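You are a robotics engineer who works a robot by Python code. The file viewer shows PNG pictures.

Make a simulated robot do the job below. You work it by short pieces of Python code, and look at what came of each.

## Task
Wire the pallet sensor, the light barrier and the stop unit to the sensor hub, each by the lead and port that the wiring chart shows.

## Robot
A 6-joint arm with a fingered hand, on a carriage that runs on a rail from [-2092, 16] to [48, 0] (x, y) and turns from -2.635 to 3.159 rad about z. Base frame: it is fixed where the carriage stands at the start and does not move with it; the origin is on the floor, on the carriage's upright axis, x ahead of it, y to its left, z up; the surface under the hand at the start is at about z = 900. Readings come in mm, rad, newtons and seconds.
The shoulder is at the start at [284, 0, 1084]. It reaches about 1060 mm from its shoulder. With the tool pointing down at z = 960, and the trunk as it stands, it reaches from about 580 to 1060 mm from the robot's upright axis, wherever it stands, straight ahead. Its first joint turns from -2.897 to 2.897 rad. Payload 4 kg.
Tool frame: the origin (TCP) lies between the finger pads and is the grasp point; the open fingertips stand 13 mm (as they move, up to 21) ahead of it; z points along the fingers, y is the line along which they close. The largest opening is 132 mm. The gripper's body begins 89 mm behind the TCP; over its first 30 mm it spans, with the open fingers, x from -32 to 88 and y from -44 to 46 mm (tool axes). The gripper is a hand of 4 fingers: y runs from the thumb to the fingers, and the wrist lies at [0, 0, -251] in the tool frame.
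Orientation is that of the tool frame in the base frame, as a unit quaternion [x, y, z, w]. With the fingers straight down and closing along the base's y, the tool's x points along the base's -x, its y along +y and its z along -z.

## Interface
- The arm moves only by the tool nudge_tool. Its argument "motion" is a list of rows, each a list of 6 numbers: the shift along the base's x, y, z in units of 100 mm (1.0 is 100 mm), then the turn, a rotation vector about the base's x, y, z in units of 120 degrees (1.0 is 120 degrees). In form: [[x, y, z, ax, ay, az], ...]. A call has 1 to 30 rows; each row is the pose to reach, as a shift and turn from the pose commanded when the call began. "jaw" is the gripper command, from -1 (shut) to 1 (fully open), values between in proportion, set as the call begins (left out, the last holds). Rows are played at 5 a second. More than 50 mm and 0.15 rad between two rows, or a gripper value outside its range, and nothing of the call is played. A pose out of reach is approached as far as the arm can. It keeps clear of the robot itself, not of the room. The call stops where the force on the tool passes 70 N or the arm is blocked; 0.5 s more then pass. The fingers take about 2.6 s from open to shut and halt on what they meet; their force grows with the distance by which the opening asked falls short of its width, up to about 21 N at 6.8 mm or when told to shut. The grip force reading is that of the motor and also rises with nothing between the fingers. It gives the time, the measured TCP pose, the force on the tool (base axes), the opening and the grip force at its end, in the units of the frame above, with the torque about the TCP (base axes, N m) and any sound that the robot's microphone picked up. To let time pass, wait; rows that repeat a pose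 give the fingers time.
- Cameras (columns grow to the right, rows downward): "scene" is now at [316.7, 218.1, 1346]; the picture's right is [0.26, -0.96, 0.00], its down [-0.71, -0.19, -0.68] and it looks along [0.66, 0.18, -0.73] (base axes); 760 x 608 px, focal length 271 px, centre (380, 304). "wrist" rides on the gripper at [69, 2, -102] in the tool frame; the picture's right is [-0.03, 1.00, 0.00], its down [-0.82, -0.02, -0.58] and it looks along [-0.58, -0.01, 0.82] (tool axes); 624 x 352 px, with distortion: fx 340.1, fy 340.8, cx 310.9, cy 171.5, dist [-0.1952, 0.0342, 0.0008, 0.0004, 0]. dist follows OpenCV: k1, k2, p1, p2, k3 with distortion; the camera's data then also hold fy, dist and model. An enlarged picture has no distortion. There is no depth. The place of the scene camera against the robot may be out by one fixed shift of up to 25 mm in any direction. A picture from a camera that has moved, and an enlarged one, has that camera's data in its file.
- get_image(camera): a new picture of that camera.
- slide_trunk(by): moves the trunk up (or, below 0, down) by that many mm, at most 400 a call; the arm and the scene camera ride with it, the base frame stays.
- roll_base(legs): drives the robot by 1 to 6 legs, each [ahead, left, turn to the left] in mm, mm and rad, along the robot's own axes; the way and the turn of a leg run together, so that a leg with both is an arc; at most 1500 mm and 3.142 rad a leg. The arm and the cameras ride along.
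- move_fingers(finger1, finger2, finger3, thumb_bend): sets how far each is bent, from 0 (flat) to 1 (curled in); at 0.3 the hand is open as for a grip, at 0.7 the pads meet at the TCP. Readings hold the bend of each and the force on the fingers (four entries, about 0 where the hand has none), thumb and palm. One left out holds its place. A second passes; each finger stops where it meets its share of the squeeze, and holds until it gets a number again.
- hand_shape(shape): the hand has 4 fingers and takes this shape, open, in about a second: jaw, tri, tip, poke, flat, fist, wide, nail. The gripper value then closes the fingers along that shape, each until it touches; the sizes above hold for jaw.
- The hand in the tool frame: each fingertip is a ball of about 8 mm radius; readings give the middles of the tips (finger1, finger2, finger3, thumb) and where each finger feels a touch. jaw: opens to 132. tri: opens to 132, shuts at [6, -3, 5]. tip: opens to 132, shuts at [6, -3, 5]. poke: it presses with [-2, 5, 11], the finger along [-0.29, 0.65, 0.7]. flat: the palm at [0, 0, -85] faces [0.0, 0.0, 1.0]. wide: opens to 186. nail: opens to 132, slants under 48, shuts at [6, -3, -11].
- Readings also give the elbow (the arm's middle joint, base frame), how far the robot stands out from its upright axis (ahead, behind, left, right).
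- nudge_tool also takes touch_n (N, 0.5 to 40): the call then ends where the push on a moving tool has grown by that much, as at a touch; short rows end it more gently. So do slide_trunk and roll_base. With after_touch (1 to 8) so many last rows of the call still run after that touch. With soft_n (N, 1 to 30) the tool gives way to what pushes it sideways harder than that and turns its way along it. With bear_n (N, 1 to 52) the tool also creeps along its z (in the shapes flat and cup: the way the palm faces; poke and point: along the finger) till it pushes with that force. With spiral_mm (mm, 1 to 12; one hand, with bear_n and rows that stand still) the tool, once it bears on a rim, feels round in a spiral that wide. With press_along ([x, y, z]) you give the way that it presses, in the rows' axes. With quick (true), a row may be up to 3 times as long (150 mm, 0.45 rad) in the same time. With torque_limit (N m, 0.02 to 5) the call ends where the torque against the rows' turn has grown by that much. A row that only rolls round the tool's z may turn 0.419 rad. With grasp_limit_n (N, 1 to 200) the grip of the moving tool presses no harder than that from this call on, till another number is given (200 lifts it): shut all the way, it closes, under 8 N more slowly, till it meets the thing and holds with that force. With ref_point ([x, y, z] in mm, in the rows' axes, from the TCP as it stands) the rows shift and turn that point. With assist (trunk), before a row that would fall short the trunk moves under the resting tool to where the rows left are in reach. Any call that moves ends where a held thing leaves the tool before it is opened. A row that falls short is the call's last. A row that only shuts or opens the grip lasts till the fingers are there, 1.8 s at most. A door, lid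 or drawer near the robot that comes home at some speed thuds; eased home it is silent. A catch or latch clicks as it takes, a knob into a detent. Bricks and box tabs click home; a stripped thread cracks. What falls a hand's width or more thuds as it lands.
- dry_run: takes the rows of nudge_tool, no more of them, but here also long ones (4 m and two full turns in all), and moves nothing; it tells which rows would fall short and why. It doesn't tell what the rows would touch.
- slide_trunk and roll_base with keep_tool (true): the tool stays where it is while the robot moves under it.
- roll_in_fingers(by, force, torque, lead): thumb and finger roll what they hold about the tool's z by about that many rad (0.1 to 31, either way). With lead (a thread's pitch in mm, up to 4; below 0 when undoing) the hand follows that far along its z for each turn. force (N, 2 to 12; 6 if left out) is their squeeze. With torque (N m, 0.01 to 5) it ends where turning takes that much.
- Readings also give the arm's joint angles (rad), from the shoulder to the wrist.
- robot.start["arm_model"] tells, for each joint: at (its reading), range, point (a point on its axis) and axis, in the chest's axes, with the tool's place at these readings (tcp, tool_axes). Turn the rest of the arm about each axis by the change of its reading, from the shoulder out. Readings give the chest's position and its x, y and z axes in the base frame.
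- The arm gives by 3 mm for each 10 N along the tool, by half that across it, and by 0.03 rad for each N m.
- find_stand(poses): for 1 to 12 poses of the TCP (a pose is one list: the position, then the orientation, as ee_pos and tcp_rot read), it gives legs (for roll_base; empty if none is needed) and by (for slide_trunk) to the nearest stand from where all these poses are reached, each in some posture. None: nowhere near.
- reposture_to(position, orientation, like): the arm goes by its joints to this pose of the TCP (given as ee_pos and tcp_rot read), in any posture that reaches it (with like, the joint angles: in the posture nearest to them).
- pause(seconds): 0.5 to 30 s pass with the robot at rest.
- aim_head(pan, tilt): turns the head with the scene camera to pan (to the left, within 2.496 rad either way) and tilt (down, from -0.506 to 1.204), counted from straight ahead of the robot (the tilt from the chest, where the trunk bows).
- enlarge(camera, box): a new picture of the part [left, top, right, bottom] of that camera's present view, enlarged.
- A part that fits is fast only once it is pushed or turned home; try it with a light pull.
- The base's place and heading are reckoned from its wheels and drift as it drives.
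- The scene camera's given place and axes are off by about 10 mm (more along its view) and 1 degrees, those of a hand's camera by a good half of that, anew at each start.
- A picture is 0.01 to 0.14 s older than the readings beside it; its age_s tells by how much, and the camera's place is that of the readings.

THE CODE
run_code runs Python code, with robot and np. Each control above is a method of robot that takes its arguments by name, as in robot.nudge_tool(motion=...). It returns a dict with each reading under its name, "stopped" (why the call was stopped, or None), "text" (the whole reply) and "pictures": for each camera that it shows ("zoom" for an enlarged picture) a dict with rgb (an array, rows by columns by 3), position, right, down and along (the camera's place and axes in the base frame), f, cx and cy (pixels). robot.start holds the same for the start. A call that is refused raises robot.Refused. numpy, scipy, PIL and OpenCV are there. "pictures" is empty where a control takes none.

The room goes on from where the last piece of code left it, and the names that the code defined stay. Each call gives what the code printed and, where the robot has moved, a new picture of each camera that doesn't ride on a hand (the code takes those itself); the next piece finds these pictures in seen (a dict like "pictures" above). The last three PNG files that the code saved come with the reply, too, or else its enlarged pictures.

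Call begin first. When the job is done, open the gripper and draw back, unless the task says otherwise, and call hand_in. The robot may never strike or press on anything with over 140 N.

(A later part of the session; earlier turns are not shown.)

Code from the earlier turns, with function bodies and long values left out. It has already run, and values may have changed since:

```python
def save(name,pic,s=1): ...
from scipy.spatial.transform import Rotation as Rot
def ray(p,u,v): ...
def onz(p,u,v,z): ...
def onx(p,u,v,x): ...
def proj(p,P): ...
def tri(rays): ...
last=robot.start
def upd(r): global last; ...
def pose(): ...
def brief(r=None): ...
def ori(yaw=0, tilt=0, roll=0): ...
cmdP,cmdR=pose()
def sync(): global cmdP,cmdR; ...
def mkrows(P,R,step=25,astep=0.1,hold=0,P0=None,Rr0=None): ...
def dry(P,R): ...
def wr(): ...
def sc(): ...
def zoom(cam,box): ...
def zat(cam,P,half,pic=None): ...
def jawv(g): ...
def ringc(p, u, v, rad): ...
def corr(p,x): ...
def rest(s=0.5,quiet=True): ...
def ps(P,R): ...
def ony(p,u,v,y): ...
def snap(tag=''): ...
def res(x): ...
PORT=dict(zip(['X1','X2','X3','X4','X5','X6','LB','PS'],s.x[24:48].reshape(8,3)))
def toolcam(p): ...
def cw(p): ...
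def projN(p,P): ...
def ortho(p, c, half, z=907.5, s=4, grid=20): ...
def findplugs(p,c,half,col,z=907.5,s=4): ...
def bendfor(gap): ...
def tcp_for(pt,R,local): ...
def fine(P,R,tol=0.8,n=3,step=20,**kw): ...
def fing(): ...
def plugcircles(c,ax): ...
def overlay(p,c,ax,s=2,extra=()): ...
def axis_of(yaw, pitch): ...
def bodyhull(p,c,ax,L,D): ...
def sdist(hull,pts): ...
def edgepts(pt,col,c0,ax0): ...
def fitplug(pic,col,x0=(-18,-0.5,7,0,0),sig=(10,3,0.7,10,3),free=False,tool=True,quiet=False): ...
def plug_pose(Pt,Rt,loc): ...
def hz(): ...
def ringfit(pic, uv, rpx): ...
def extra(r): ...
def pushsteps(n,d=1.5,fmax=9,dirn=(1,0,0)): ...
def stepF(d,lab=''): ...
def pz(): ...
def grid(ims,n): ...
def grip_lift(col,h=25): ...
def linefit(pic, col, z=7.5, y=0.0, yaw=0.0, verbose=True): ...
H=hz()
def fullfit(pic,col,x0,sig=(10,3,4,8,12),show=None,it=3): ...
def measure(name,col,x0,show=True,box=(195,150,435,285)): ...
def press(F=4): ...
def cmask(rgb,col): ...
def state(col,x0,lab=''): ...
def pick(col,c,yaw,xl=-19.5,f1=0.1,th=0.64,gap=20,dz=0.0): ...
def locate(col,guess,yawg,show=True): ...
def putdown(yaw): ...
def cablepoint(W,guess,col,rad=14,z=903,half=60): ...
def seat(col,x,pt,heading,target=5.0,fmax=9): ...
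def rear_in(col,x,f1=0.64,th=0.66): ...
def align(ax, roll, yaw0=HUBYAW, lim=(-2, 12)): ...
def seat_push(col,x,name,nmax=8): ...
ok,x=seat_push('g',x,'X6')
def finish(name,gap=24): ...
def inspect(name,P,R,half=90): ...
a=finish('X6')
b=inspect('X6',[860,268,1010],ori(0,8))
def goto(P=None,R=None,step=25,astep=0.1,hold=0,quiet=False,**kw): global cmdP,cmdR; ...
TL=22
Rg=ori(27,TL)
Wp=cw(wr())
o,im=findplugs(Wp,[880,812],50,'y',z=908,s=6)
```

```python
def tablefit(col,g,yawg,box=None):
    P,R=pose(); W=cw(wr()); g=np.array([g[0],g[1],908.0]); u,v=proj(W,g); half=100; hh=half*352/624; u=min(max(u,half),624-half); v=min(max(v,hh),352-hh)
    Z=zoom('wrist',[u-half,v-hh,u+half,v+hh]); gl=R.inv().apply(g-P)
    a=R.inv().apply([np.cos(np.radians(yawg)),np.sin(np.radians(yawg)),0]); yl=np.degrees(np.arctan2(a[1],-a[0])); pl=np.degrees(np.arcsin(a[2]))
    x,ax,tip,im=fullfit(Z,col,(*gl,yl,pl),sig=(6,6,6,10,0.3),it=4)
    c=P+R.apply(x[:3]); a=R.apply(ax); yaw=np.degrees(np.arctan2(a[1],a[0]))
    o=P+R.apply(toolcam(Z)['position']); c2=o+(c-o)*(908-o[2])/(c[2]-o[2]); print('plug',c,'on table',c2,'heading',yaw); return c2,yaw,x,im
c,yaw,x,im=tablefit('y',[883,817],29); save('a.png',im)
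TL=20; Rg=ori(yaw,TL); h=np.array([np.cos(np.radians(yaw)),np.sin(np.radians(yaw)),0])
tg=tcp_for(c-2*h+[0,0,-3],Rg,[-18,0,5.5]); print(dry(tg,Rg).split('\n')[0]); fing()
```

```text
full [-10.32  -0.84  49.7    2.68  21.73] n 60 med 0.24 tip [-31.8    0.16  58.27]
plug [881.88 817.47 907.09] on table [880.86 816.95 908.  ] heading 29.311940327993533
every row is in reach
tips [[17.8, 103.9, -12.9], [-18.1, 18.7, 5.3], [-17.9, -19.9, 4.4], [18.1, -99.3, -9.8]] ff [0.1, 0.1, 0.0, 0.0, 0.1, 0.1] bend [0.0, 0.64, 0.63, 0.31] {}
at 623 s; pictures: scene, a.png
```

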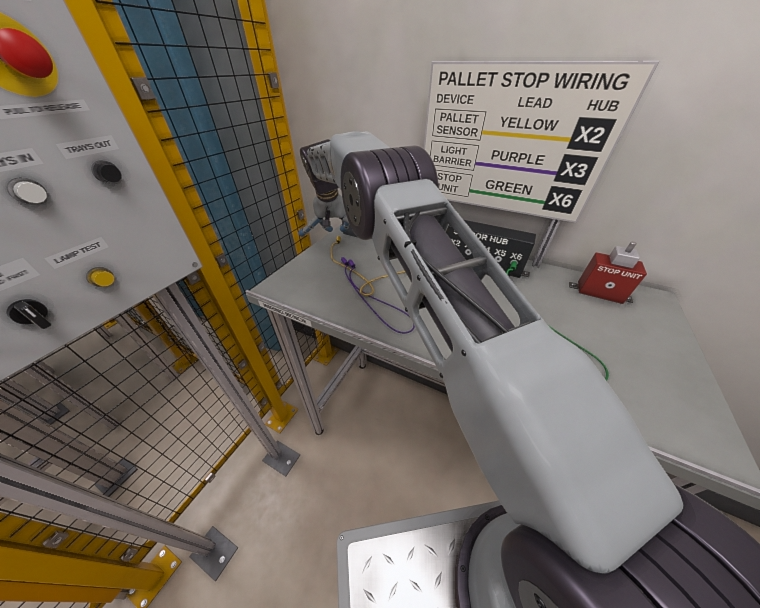

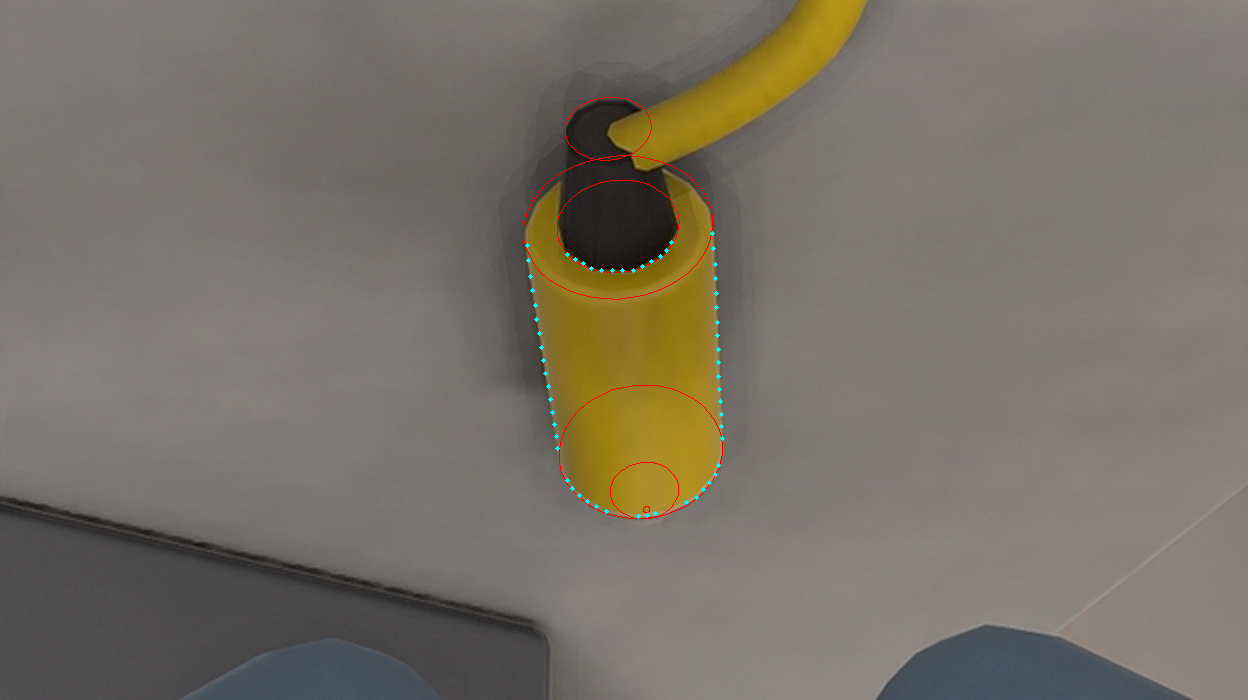

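```python
upd(robot.move_fingers(finger1=0.0,thumb_bend=0.0,finger2=bendfor(21),finger3=bendfor(21)))
fine(tcp_for(c-2*h+[0,0,11],Rg,[-18,0,5.5]),Rg,step=8); rest(0.5)
c,yaw2,x,im=tablefit('y',c,yaw); P,R=pose(); d=(c-2*h)-(P+R.apply([-18,0,5.5])); d[2]=0; print(d)
if 0.8<np.linalg.norm(d)<5: goto(cmdP+d,hold=2,quiet=True)
goto(cmdP+[0,0,-15],step=1,touch_n=2.5); fing()
c,yaw2,x,im=tablefit('y',c,yaw); save('a.png',im); P,R=pose(); print('pinch',P+R.apply([-18,0,5.5]))
```

```text
t 627.3 pos [862.1, 806.1, 918.0] q [-0.248, 0.953, 0.042, 0.167] F [-0.8, 0.0, -0.3] T [-0.03, -0.01, -0.02] gap 191.8 gf 0.0 stop None
full [-16.43  -0.39  16.92   0.19  19.74] n 60 med 0.24 tip [-38.22  -0.32  24.74]
plug [880.82 816.16 907.86] on table [880.62 816.05 908.  ] heading 29.321452181179897
[ 0.36 -0.29  0.  ]
t 630.8 pos [863.2, 806.4, 910.0] q [-0.248, 0.953, 0.043, 0.168] F [-1.0, 0.3, 1.8] T [0.02, -0.02, 0.01] gap 191.7 gf 0.9 stop stopped in row 12: the force on the tool changed by as much as was asked; the commanded pose now lies on the row's line, as far along as the tool got
tips [[17.8, 103.9, -12.9], [-17.6, 19.1, 6.2], [-18.1, -20.2, 4.8], [17.9, -103.4, -12.9]] ff [0.0, 1.4, 0.0, 0.0, 0.1, 0.0] bend [0.0, 0.63, 0.63, 0.13] {'touch': [None, [-14.1, 18.3, 15.0], None, None]}
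full [-18.67  -0.88   8.52   0.16  19.84] n 60 med 0.24 tip [-40.44  -0.81  16.37]
plug [881.49 815.6  908.37] on table [882.09 815.93 908.  ] heading 29.313799154390146
pinch [879.61 815.56 910.98]
at 631 s; pictures: scene, a.png
```

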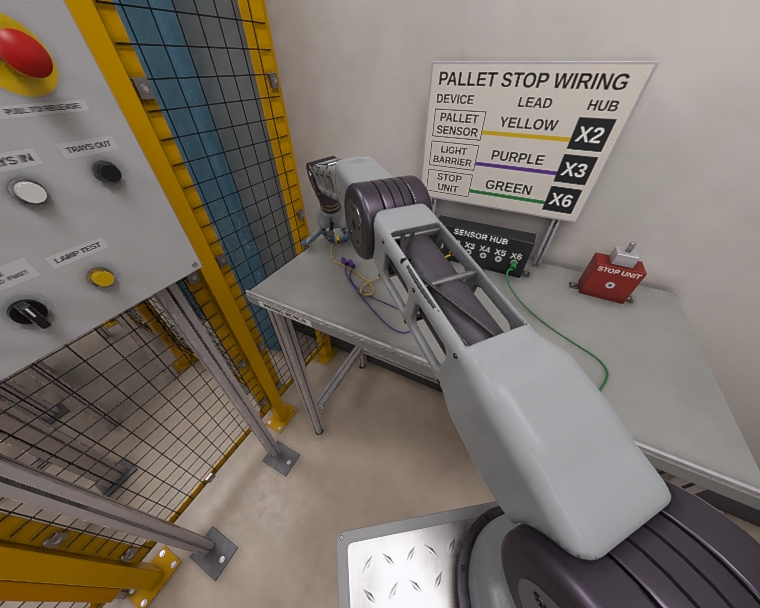

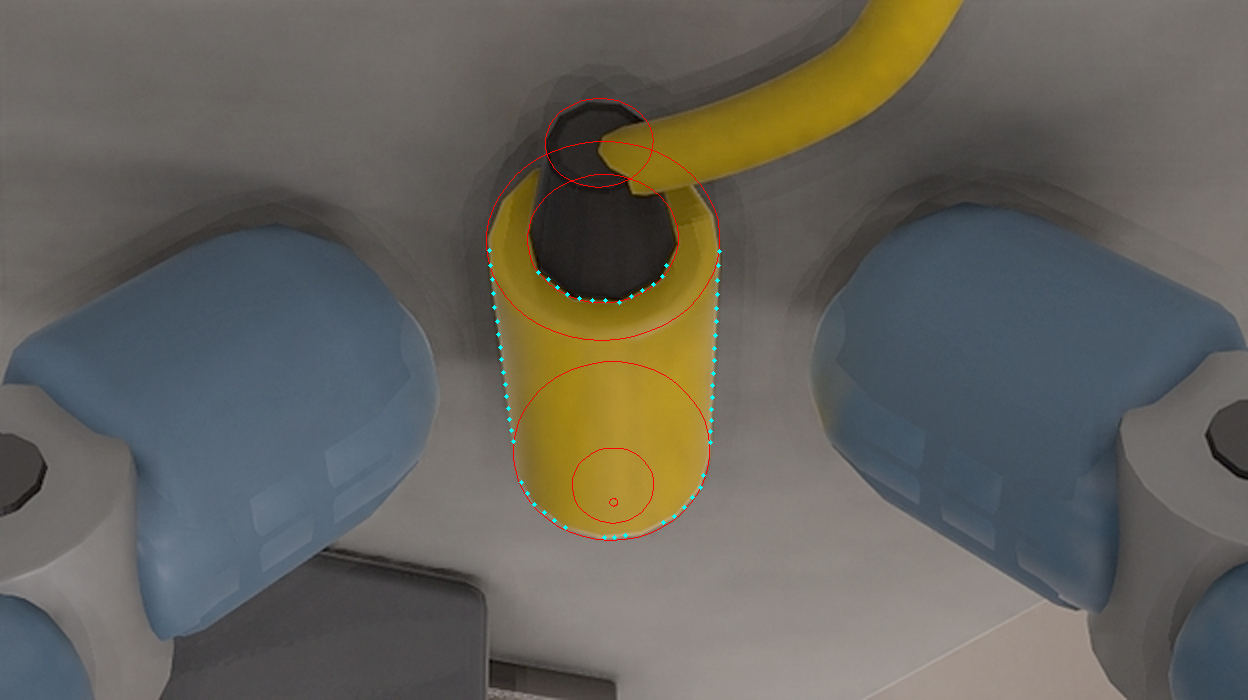

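```python
def delta(x):
    t=np.array(last['fingertips'])[1:3].mean(0); ax=axis_of(x[3],x[4]); n=np.cross([0,1,0],ax); n/=np.linalg.norm(n); n*=np.sign(n[2])
    d=x[:3]-t; print('   delta',round(d@n,1),'ahead',round(d@ax,1)); return d@n
goto(cmdP+[0,0,-0.5],hold=1,quiet=True)
upd(robot.move_fingers(finger2=0.72,finger3=0.72)); x,ax,tip,im=state('y',x,'closed'); delta(x)
goto(cmdP+[0,0,10],step=4,hold=1,quiet=True); x,ax,tip,im=state('y',x,'lifted'); delta(x)
rest(2); x,ax,tip,im=state('y',x,'wait'); delta(x); save('a.png',im)
```

```text
closed t 632.7 ff [0.0, 5.8, 3.7, 0.1] tips [[-18.1, 15.1, 6.1], [-17.5, -9.8, 4.9]] touch [None, [-16.0, 11.6, 10.7], [-18.3, -3.5, 6.2], None] full [-19.66   3.04  10.23  -0.53  18.6 ] n 35 med 0.55 tip [-41.6    2.84  17.61]
   delta 3.9 ahead 3.3
lifted t 633.6 ff [0.0, 2.6, 2.6, 0.1] tips [[-17.7, 16.6, 7.0], [-18.0, -8.8, 5.3]] touch [None, [-18.3, 10.9, 8.3], [-17.7, -3.6, 7.1], None] full [-19.44   4.22  10.55  -1.44  19.55] n 43 med 0.27 tip [-41.25   3.67  18.29]
   delta 3.6 ahead 3.0
wait t 635.6 ff [0.0, 2.5, 2.6, 0.0] tips [[-17.7, 16.6, 7.0], [-18.0, -8.8, 5.3]] touch [None, [-18.2, 11.3, 8.2], [-17.9, -3.4, 7.3], None] full [-19.43   4.22  10.52  -1.45  19.48] n 44 med 0.3 tip [-41.25   3.67  18.24]
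   delta 3.6 ahead 2.9
at 636 s; pictures: scene, a.png
```

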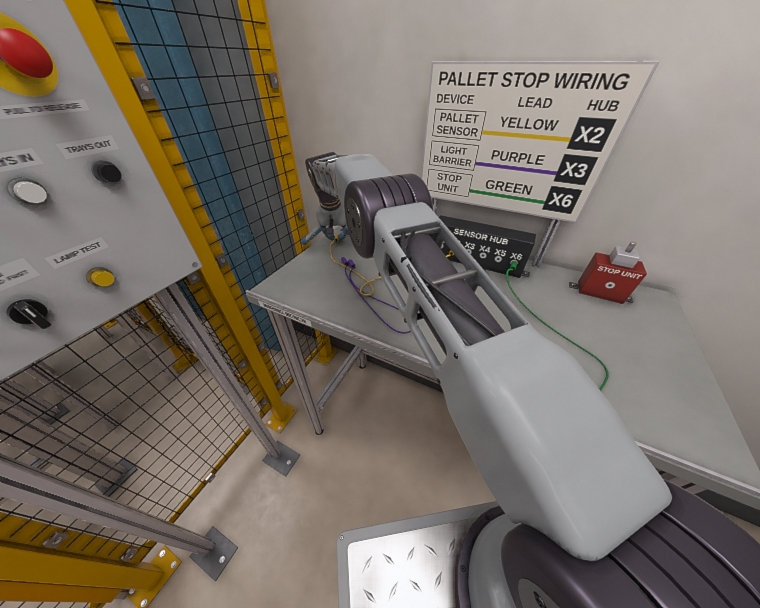

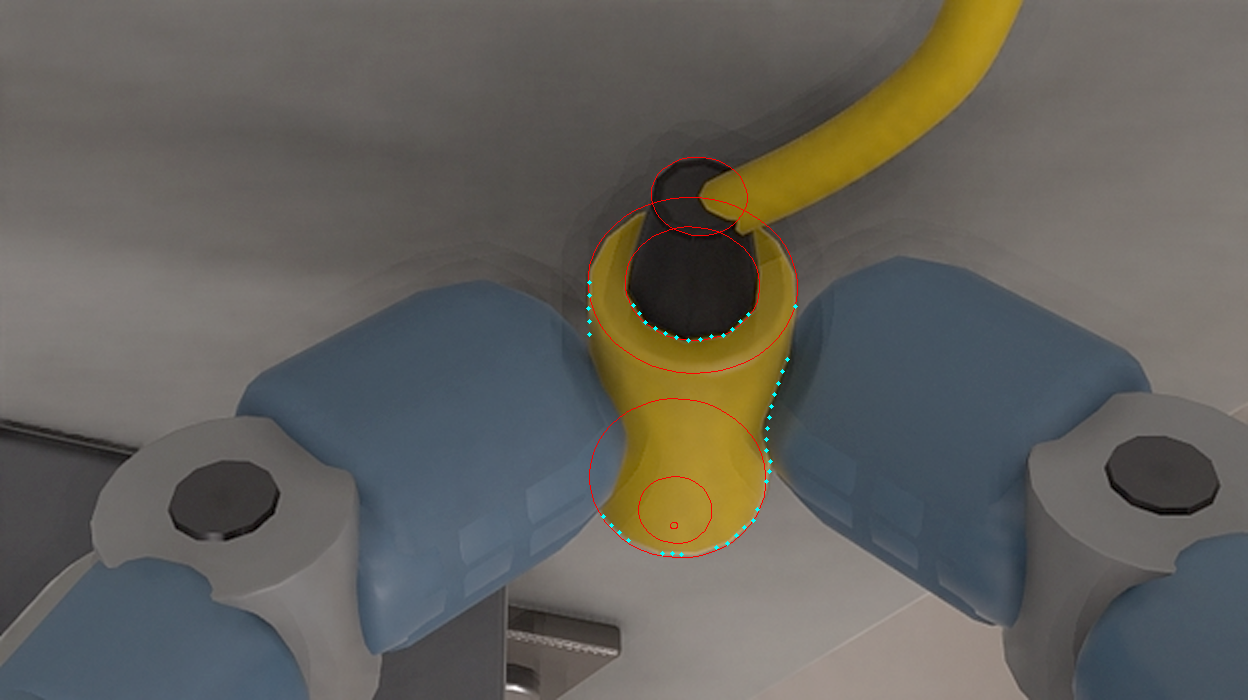

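```python
Rg=ori(0,TL)
goto(cmdP+[0,0,10],step=5,quiet=True)
goto(tcp_for([868,690,925],Rg,x[:3]),Rg,step=10,quiet=True); x,ax,tip,im=state('y',x,'moved')
goto(cmdP+[0,0,-8],step=3,quiet=True)
goto(cmdP+[0,0,-14],step=1,touch_n=2.5); fing()
upd(robot.move_fingers(finger2=bendfor(26),finger3=bendfor(26)))
goto(cmdP+[0,0,40],step=8,quiet=True)
goto(tcp_for([868,690,950],ori(-5),[-18,0,5]),ori(-5),step=10,hold=1,quiet=True)
upd(robot.move_fingers(finger1=0.1,thumb_bend=0.3)); 
for i in range(3): upd(robot.move_fingers(thumb_bend=0.62))
fing(); c,yaw=locate('y',[868,690],-5); save('b.png',wr(),1.5); save('c.png',zoom('scene',(290,200,450,328)))
```

```text
moved t 639.5 ff [0.0, 2.5, 2.6, 0.0] tips [[-17.7, 16.6, 7.0], [-18.3, -8.8, 4.2]] touch [None, [-17.7, 11.1, 8.4], [-17.7, -2.4, 7.1], None] full [-19.99   4.34  11.23  -2.9   18.85] n 41 med 0.23 tip [-41.87   3.23  18.7 ]
t 643.1 pos [847.7, 686.5, 911.0] q [-0.003, 0.985, 0.0, 0.174] F [-0.1, -1.0, 0.3] T [0.03, -0.02, -0.01] gap 191.7 gf 2.5 stop stopped in row 11: the force on the tool changed by as much as was asked; the commanded pose now lies on the row's line, as far along as the tool got
tips [[17.8, 103.9, -12.9], [-17.7, 16.6, 7.0], [-18.3, -8.8, 4.2], [17.9, -103.4, -12.9]] ff [0.0, 3.0, 2.8, 0.1, 0.0, 0.0] bend [0.0, 0.64, 0.7, 0.15] {'touch': [None, [-16.6, 10.5, 8.8], [-18.3, -2.8, 7.0], None]}
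tips [[17.6, 93.9, -5.6], [-17.7, 21.3, 4.5], [-17.7, -21.0, 4.6], [18.3, -21.9, 4.8]] ff [0.0, 0.0, 0.0, 0.1, 0.0, 0.1] bend [0.1, 0.62, 0.62, 0.62] {}
fit [-20.03   1.35  45.88 -18.24   0.22] rms px 0.75 tip [-42.02  -5.9   45.97]
plug at [867.55 689.61 908.  ] heading -23.74036815680341
at 652 s; pictures: scene, a.png, b.png, c.png
```

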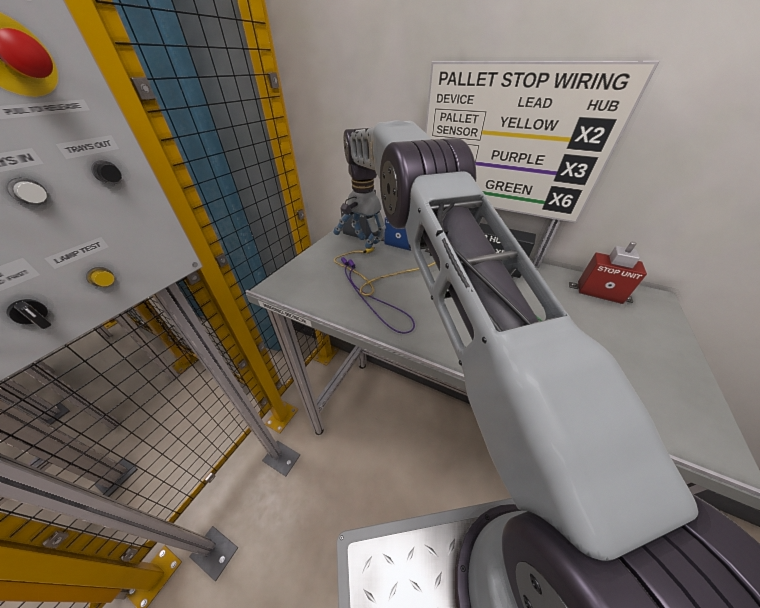

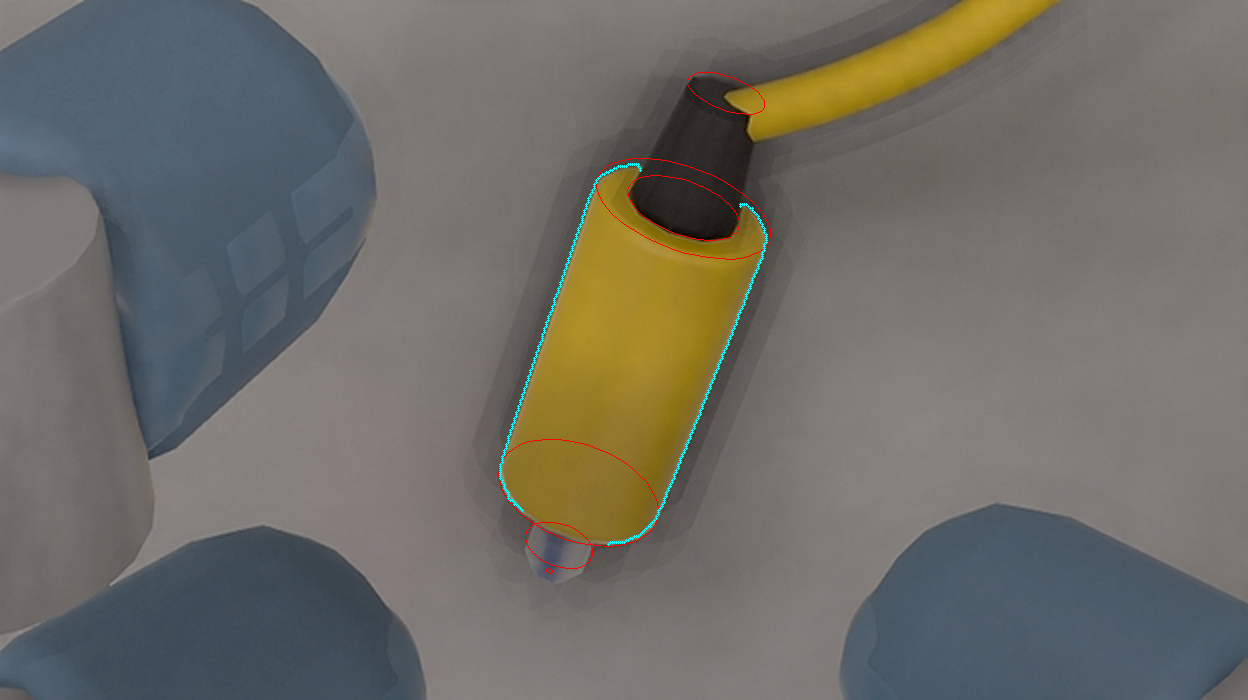

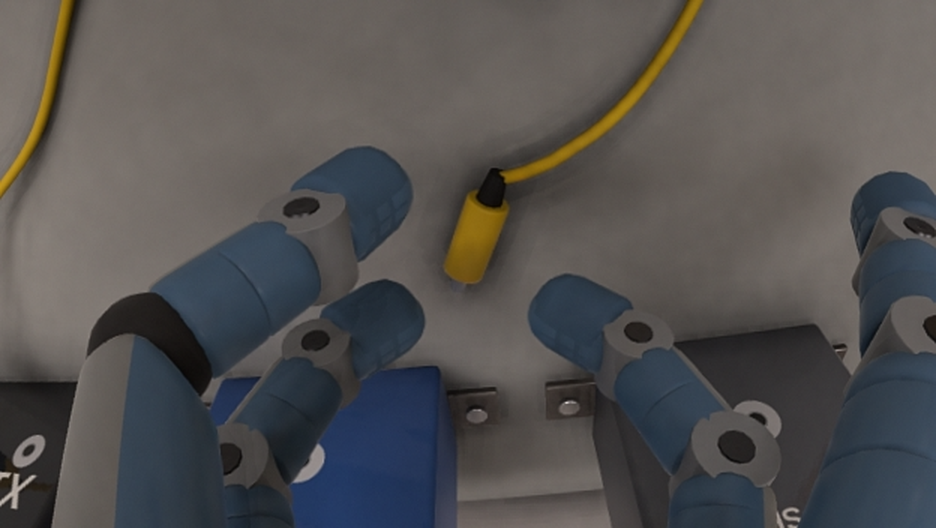

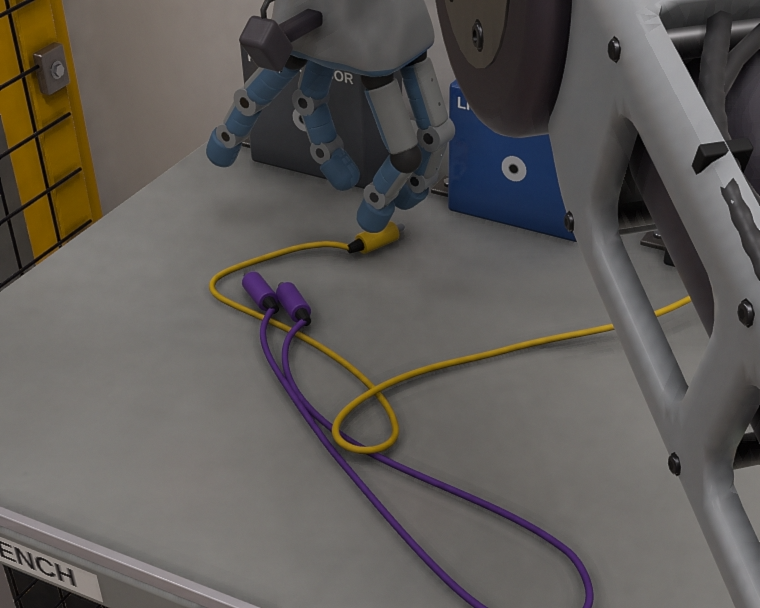

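```python
x=pick('y',c,yaw,xl=-20.5,th=0.64)
upd(robot.move_fingers(finger2=0.72,finger3=0.72)); x,ax,tip,im=state('y',x,'closed'); delta(x)
goto(cmdP+[0,0,12],step=4,hold=1,quiet=True); x,ax,tip,im=state('y',x,'lifted'); delta(x)
x,ax,tip,im=rear_in('y',x,f1=0.62,th=0.65); delta(x); save('a.png',im)
```

```text
t 656.3 pos [848.4, 697.6, 924.7] q [0.208, 0.978, -0.002, -0.001] F [-0.3, 0.4, 0.2] T [-0.01, 0.04, -0.04] gap 97.7 gf 0.0 stop None
t 660.5 pos [852.4, 700.3, 913.8] q [0.208, 0.978, -0.002, 0.0] F [0.1, -0.2, -0.1] T [0.01, 0.0, -0.03] gap 97.7 gf 0.4 stop stopped in row 12: the force on the tool changed by as much as was asked; the commanded pose now lies on the row's line, as far along as the tool got
down t 660.5 ff [0.1, 0.7, 0.0, 0.1] tips [[-18.2, 18.0, 4.3], [-17.5, -18.3, 5.3]] touch [None, [-18.4, 15.8, 14.8], None, None] full [-19.33  -1.3    6.96   0.34   0.22] n 57 med 0.21 tip [-42.47  -1.16   7.05]
closed t 661.3 ff [0.0, 4.7, 3.7, 0.1] tips [[-17.3, 15.2, 5.9], [-18.0, -11.1, 4.6]] touch [None, [-18.5, 10.2, 7.2], [-18.9, -4.8, 5.3], None] full [-19.99   2.35   7.37  -1.71   0.53] n 36 med 0.26 tip [-43.13   1.66   7.59]
   delta 2.1 ahead 2.4
lifted t 662.4 ff [0.0, 3.4, 3.1, 0.0] tips [[-18.1, 15.9, 5.8], [-17.6, -9.7, 4.8]] touch [None, [-17.7, 9.0, 7.1], [-19.3, -4.2, 8.0], None] full [-19.98   3.1    7.99  -1.68  -0.17] n 43 med 0.22 tip [-43.12   2.42   7.92]
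   delta 2.7 ahead 2.1
rear in t 666.2 ff [0.0, 3.0, 3.3, 0.0] tips [[-17.5, 14.9, 6.0], [-17.6, -9.7, 4.8]] touch [None, [-18.9, 8.9, 7.7], [-17.6, -4.6, 7.0], None] full [-20.31   3.09   8.53   1.52   2.65] n 43 med 0.26 tip [-43.43   3.7    9.6 ]
   delta 3.0 ahead 2.9
at 666 s; pictures: scene, a.png
```

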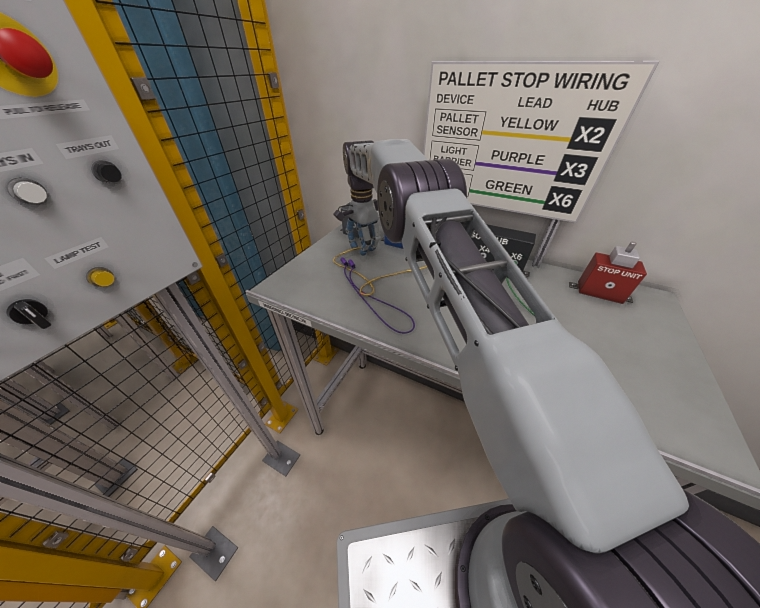

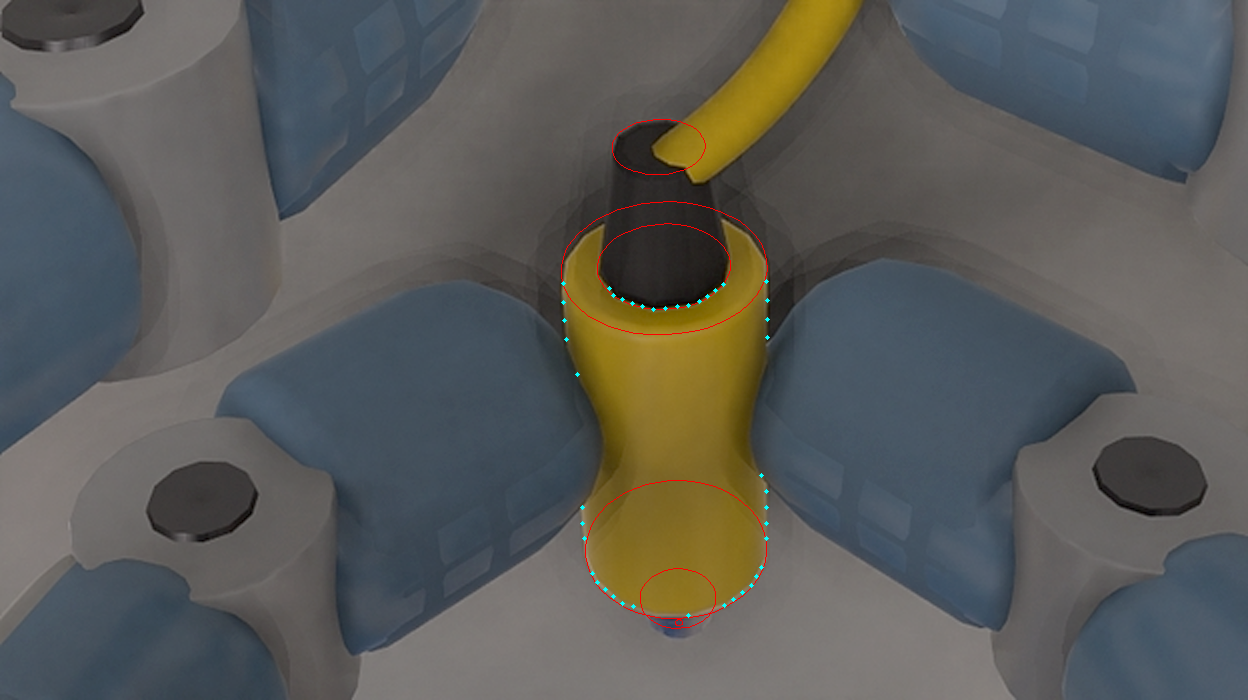

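```python
def reseat(col,x,F=5.5,b=0.72):
    goto([cmdP[0],cmdP[1],920],step=4,quiet=True)
    goto(cmdP+[0,0,-10],step=1,touch_n=2.5,quiet=True)
    for i in range(5):
        r=goto(cmdP+[0,0,-0.8],hold=2,quiet=True); f=r.get('mean force',r['ft_force'])
        if f[2]>F: break
    print('pressed',f,end=' '); x,ax,tip,im=state(col,x); delta(x)
    upd(robot.move_fingers(finger2=b,finger3=b)); x,ax,tip,im=state(col,x,'tight'); delta(x)
    goto(cmdP+[0,0,14],step=4,hold=1,quiet=True); x,ax,tip,im=state(col,x,'lifted'); delta(x)
    return x,ax,tip,im
x,ax,tip,im=reseat('y',x); save('a.png',im)
```

```text
pressed [-1.19, -0.2, 6.46]  t 672.8 ff [0.0, 7.1, 5.7, 0.0] tips [[-17.5, 14.9, 6.0], [-17.6, -9.7, 4.8]] touch [None, [-17.4, 10.6, 11.0], [-17.7, -4.7, 6.2], None] full [-20.7    2.77   8.31   3.18  -0.24] n 46 med 0.36 tip [-43.82   4.05   8.21]
   delta 2.9 ahead 3.1
tight t 674.5 ff [0.0, 10.9, 7.3, 0.0] tips [[-18.0, 14.6, 6.0], [-17.5, -10.4, 4.4]] touch [None, [-18.4, 10.9, 9.8], [-17.4, -4.0, 6.3], None] full [-20.52   2.74   7.98   3.04  -0.08] n 41 med 0.25 tip [-43.64   3.97   7.95]
   delta 2.8 ahead 2.8
lifted t 676.2 ff [0.0, 5.0, 5.7, 0.1] tips [[-18.0, 14.6, 6.0], [-17.5, -9.7, 5.5]] touch [None, [-19.4, 8.1, 7.3], [-18.8, -4.2, 7.0], None] full [-20.19   2.13   9.12   3.25   3.06] n 40 med 0.32 tip [-43.27   3.44  10.36]
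   delta 3.2 ahead 2.6
at 676 s; pictures: scene, a.png
```

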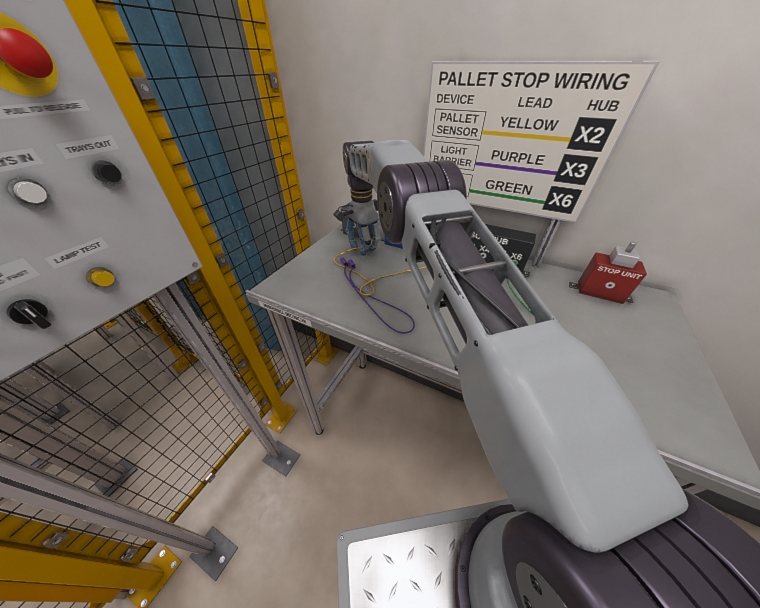

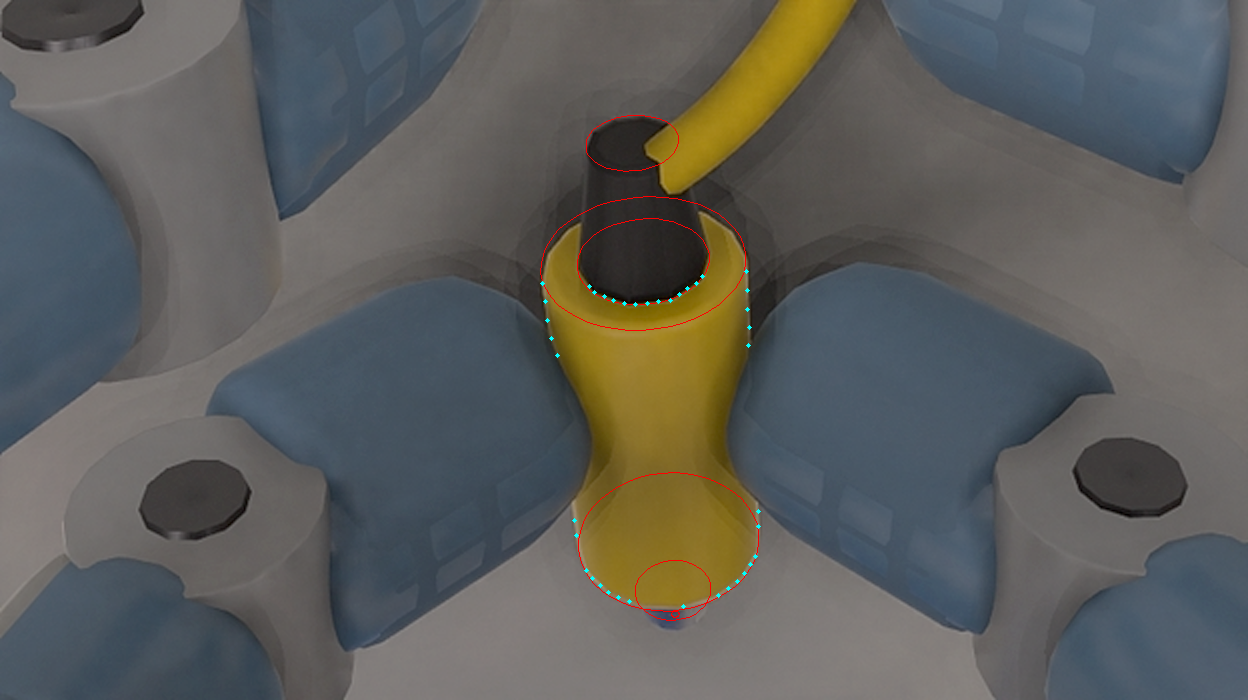

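```python
def setdown(col):
    goto([cmdP[0],cmdP[1],921],step=4,quiet=True)
    goto(cmdP+[0,0,-10],step=1,touch_n=2.5,quiet=True)
    upd(robot.move_fingers(finger1=0.1,finger2=bendfor(22),finger3=bendfor(22))); goto(cmdP+[0,0,25],step=6,quiet=True); rest(2.0)
def pinch(col,c,yaw,xl=-20.5,gap=19):
    Rg=ori(yaw)
    upd(robot.move_fingers(finger1=0.1,thumb_bend=0.65,finger2=bendfor(gap),finger3=bendfor(gap)))
    fine(tcp_for([c[0],c[1],917],Rg,[xl,0,7]),Rg,step=10)
    goto(cmdP+[0,0,-15],step=1,touch_n=2.5,quiet=True)
    for i in range(3):
        x,ax,tip,im=state(col,(xl,0,7,0,0) if i==0 else x,'down')
        if abs(x[1]-0.3)<0.6 and abs(x[0]-xl)<1.5: break
        goto(cmdP+[0,0,1.5],step=2,quiet=True); goto(cmdP+cmdR.apply([x[0]-xl,x[1]-0.3,0]),hold=2,quiet=True)
        goto(cmdP+[0,0,-6],step=0.7,touch_n=2.5,quiet=True)
    for i in range(3):
        if max(last['finger forces'][1:3])<0.6: break
        goto(cmdP+[0,0,0.4],hold=2,quiet=True)
    print(last['finger forces'],last['ee_pos'])
    upd(robot.move_fingers(finger2=0.72,finger3=0.72)); x,ax,tip,im=state(col,x,'closed'); delta(x)
    goto(cmdP+[0,0,12],step=4,hold=1,quiet=True); x,ax,tip,im=state(col,x,'lifted'); d=delta(x)
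    save('a.png',im); return x,ax,tip,d
setdown('y'); P,R=pose(); c,yaw=locate('y',P+R.apply([-20,2,0]),-22,show=False)
x,ax,tip,d=pinch('y',c,yaw)
```

```text
fit [-19.17   2.49  33.41   3.2    0.02] rms px 1.09 tip [-42.28   3.78  33.41]
plug at [869.42 694.14 908.  ] heading -20.69731737429344
t 688.7 pos [850.0, 702.4, 923.5] q [0.181, 0.983, 0.003, 0.002] F [-0.4, 0.3, -0.5] T [0.0, 0.02, 0.01] gap 95.7 gf 0.1 stop None
down t 691.7 ff [0.0, 0.0, 0.1, 0.1] tips [[-18.3, 18.2, 4.4], [-18.4, -18.4, 4.8]] touch [None, None, None, [18.8, -17.6, 14.0]] full [-23.2   -1.14   6.96   0.22   0.25] n 58 med 0.17 tip [-46.35  -1.05   7.06]
down t 694.6 ff [0.0, 0.0, 0.0, 0.1] tips [[-18.3, 18.2, 4.4], [-18.4, -18.4, 4.8]] touch [None, None, None, [19.4, -17.7, 14.3]] full [-20.89   0.34   6.78   0.21   0.16] n 58 med 0.16 tip [-44.04   0.43   6.85]
[0.0, 0.0, 0.0, 0.1, 0.4, 0.1] [849.1, 699.4, 915.2]
closed t 695.6 ff [0.1, 5.1, 5.6, 0.0] tips [[-18.4, 11.9, 5.1], [-17.7, -12.8, 5.9]] touch [None, [-18.8, 6.2, 7.4], [-18.4, -7.7, 7.9], None] full [-20.97   0.21   7.49   0.17   0.22] n 44 med 0.31 tip [-44.12   0.28   7.57]
   delta 2.0 ahead 2.9
lifted t 696.5 ff [0.1, 4.7, 4.7, 0.1] tips [[-18.4, 11.9, 5.1], [-17.7, -12.8, 5.9]] touch [None, [-17.3, 6.0, 7.2], [-18.4, -6.4, 6.6], None] full [-21.07   0.21   7.82   0.12   0.15] n 42 med 0.25 tip [-44.22   0.26   7.88]
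   delta 2.3 ahead 3.0
at 697 s; pictures: scene, a.png
```

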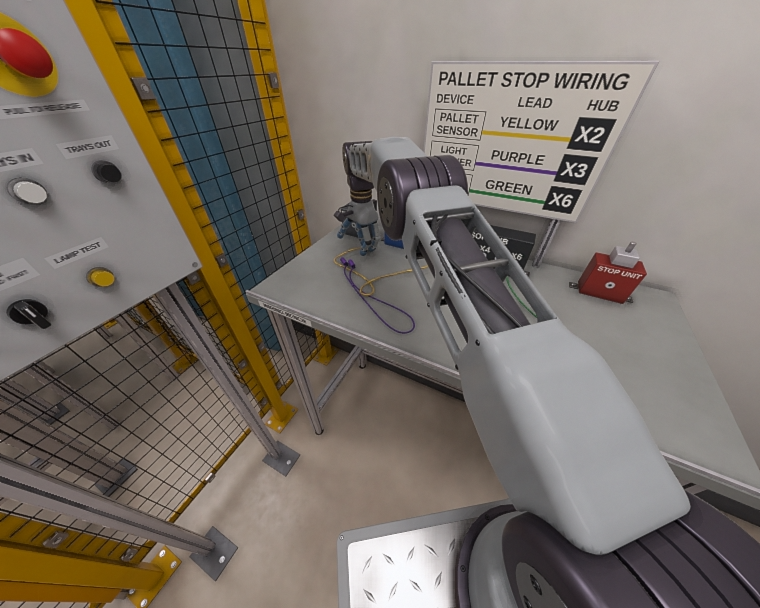

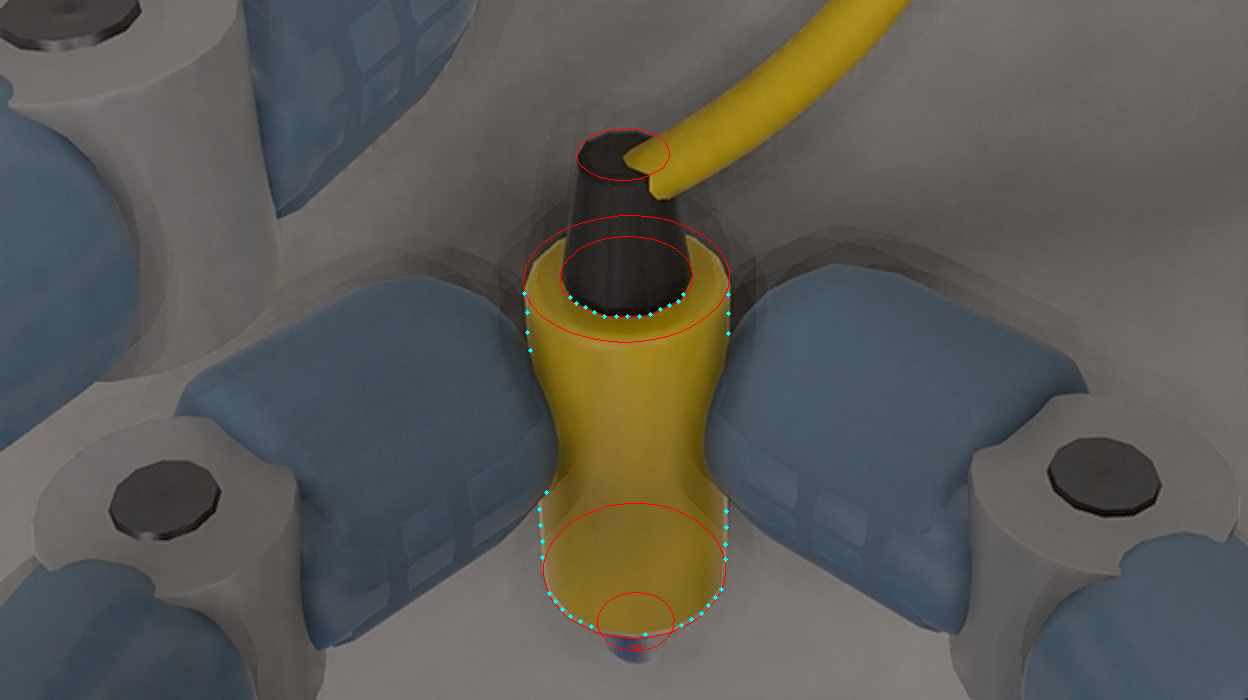

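```python
for roll in (30,33,36,39,42):
    Ri=align(ax,roll,yaw0=-0.3); t=dry(tcp_for(PORT['PS']+[20,0,0],Ri,tip),Ri).split('\n')[0]; print(roll,t[:100])
    if 'every' in t: break
roll+=2
goto([850,735,948],ori(-8,0,20),step=12,astep=0.08,quiet=True); x,ax,tip,im=state('y',x,'half'); d=delta(x)
assert d<3.6
Ri=align(ax,roll,yaw0=-0.3)
fine(tcp_for(PORT['PS']-[15,0,0],Ri,tip)+[0,-0.5,0.4],Ri,step=12,n=1)
x,ax,tip,off=measure('PS','y',x); delta(x); fing()
```

```text
30 every row is in reach
half t 698.2 ff [0.0, 4.6, 4.7, 0.0] tips [[-18.4, 11.9, 5.1], [-17.7, -12.8, 5.9]] touch [None, [-18.7, 6.6, 6.7], [-17.8, -7.1, 6.9], None] full [-21.57   0.21   8.36   0.39  -0.74] n 45 med 0.26 tip [-44.71   0.36   8.06]
   delta 2.9 ahead 3.5
t 700.6 pos [872.2, 778.4, 954.2] q [0.004, 0.961, 0.276, -0.006] F [-0.4, -0.9, -0.1] T [-0.03, -0.02, 0.01] gap 95.9 gf 4.5 stop None
full [-21.67   0.21   9.11   2.15  -0.54] n 42 med 0.22 tip [-44.8    1.08   8.89]
port-tip by model [15.15 -1.16 -0.57] by picture [15.15 -1.68  1.  ] plug axis [1.   0.02 0.01]
   delta 3.6 ahead 3.6
tips [[18.2, 94.2, -5.5], [-18.4, 11.9, 5.1], [-17.7, -12.8, 5.9], [18.6, -15.8, 5.0]] ff [0.1, 4.6, 4.7, 0.1, 0.0, 0.0] bend [0.1, 0.67, 0.67, 0.65] {'touch': [None, [-19.4, 6.3, 7.1], [-18.7, -7.5, 6.5], None]}
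at 701 s; pictures: scene, a.png
```

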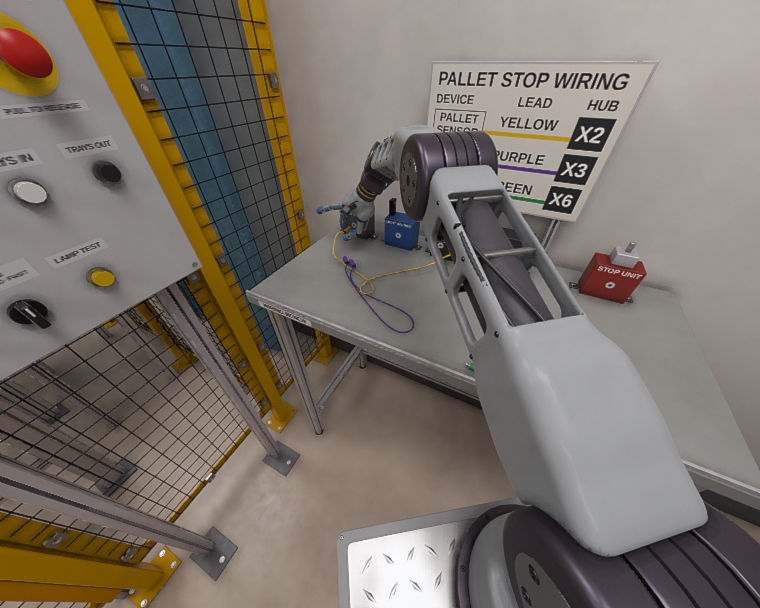

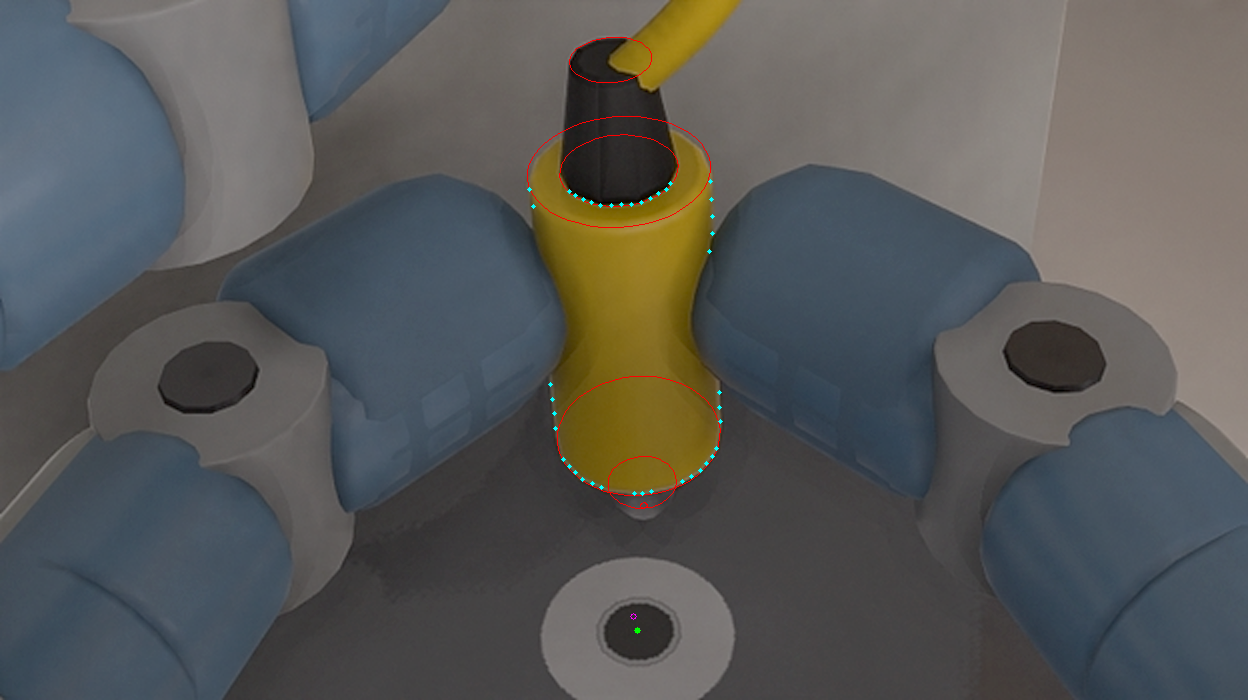

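```python
goto(cmdP+[11,-1.5,0.6],step=6,hold=1,quiet=True)
r=goto(cmdP+[12,0,0],step=1.0,touch_n=4)
for i in range(3):
    r=goto(cmdP+[1.5,0,0],step=2,hold=2,quiet=True); F=r.get('mean force'); print('F',F,extra(r))
    if F[0]<-5.5: break
H=zoom('wrist',(215,150,415,263)); x,ax,tip,im=fullfit(H,'y',x); delta(x); fing(); save('a.png',im); print('tip',pose()[0]+pose()[1].apply(tip)-PORT['PS'])
```

```text
STOP stopped in row 9: the held thing left the tool; the commanded pose is now the measured one
t 704.2 pos [889.0, 778.2, 954.3] q [0.004, 0.961, 0.276, -0.006] F [0.2, 0.6, 1.0] T [0.0, 0.02, -0.02] gap 95.9 gf 0.1 stop stopped in row 9: the held thing left the tool; the commanded pose is now the measured one
F [0.44, 0.31, 0.32] []
F [-0.3, -0.09, -0.5] []
F [-0.14, -0.43, -0.32] []
Traceback (most recent call last):
  File "code74", line 6, in <module>
    H=zoom('wrist',(215,150,415,263)); x,ax,tip,im=fullfit(H,'y',x); delta(x); fing(); save('a.png',im); print('tip',pose()[0]+pose()[1].apply(tip)-PORT['PS'])
                                                   ~~~~~~~^^^^^^^^^
  File "code37", line 25, in fullfit
    r=least_squares(f,x,loss='cauchy',f_scale=1.0); x=r.x
  File "code37", line 24, in f
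    u2,_=model(x); return np.r_[((u2[I]-E)*n[I]).sum(1)/0.8,(x-x0)/np.array(sig)]
                                  ~~~~~^~
ValueError: operands could not be broadcast together with shapes (0,2) (0,)
at 706 s; pictures: scene, 871_zoom.png
```

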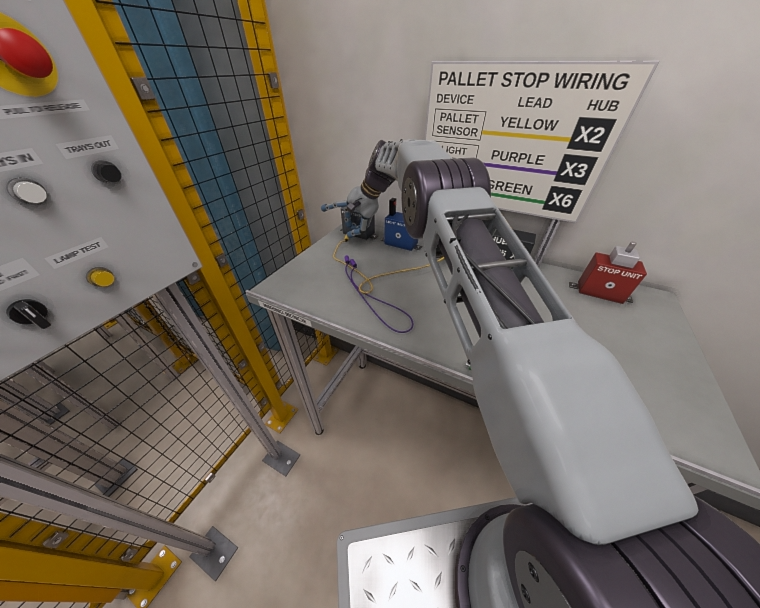

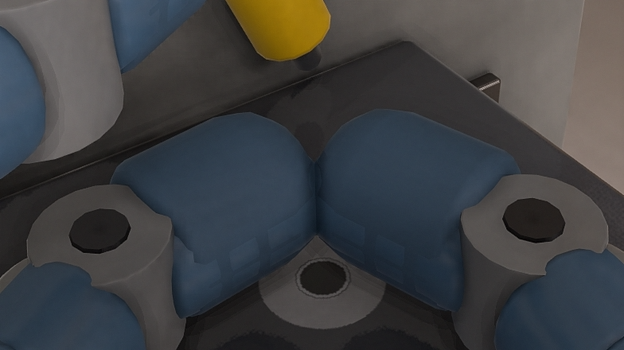

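```python
goto(cmdP+[-35,0,25],step=10,quiet=True)
TL=20; Rg=ori(0,TL,8)
goto(tcp_for([875,775,965],Rg,[-18,0,5.5]),Rg,step=12,hold=1,quiet=True)
upd(robot.move_fingers(finger1=0.0,thumb_bend=0.0,finger2=bendfor(24),finger3=bendfor(24))); rest(3.0); fing()
Wp=cw(wr()); save('b.png',Wp,1.5); o,im=findplugs(Wp,[880,780],55,'y',z=908,s=6); save('a.png',im); save('c.png',zoom('scene',(290,200,450,328)))
```

```text
tips [[18.2, 103.5, -14.2], [-17.6, 20.9, 4.6], [-18.6, -20.5, 5.2], [17.3, -101.9, -12.2]] ff [0.1, 0.0, 0.0, 0.0, 0.0, 0.0] bend [0.0, 0.62, 0.62, 0.19] {}
y centre [909.47 798.35] angle 19.9 size [34.61 14.39]
at 714 s; pictures: scene, b.png, a.png, c.png
```

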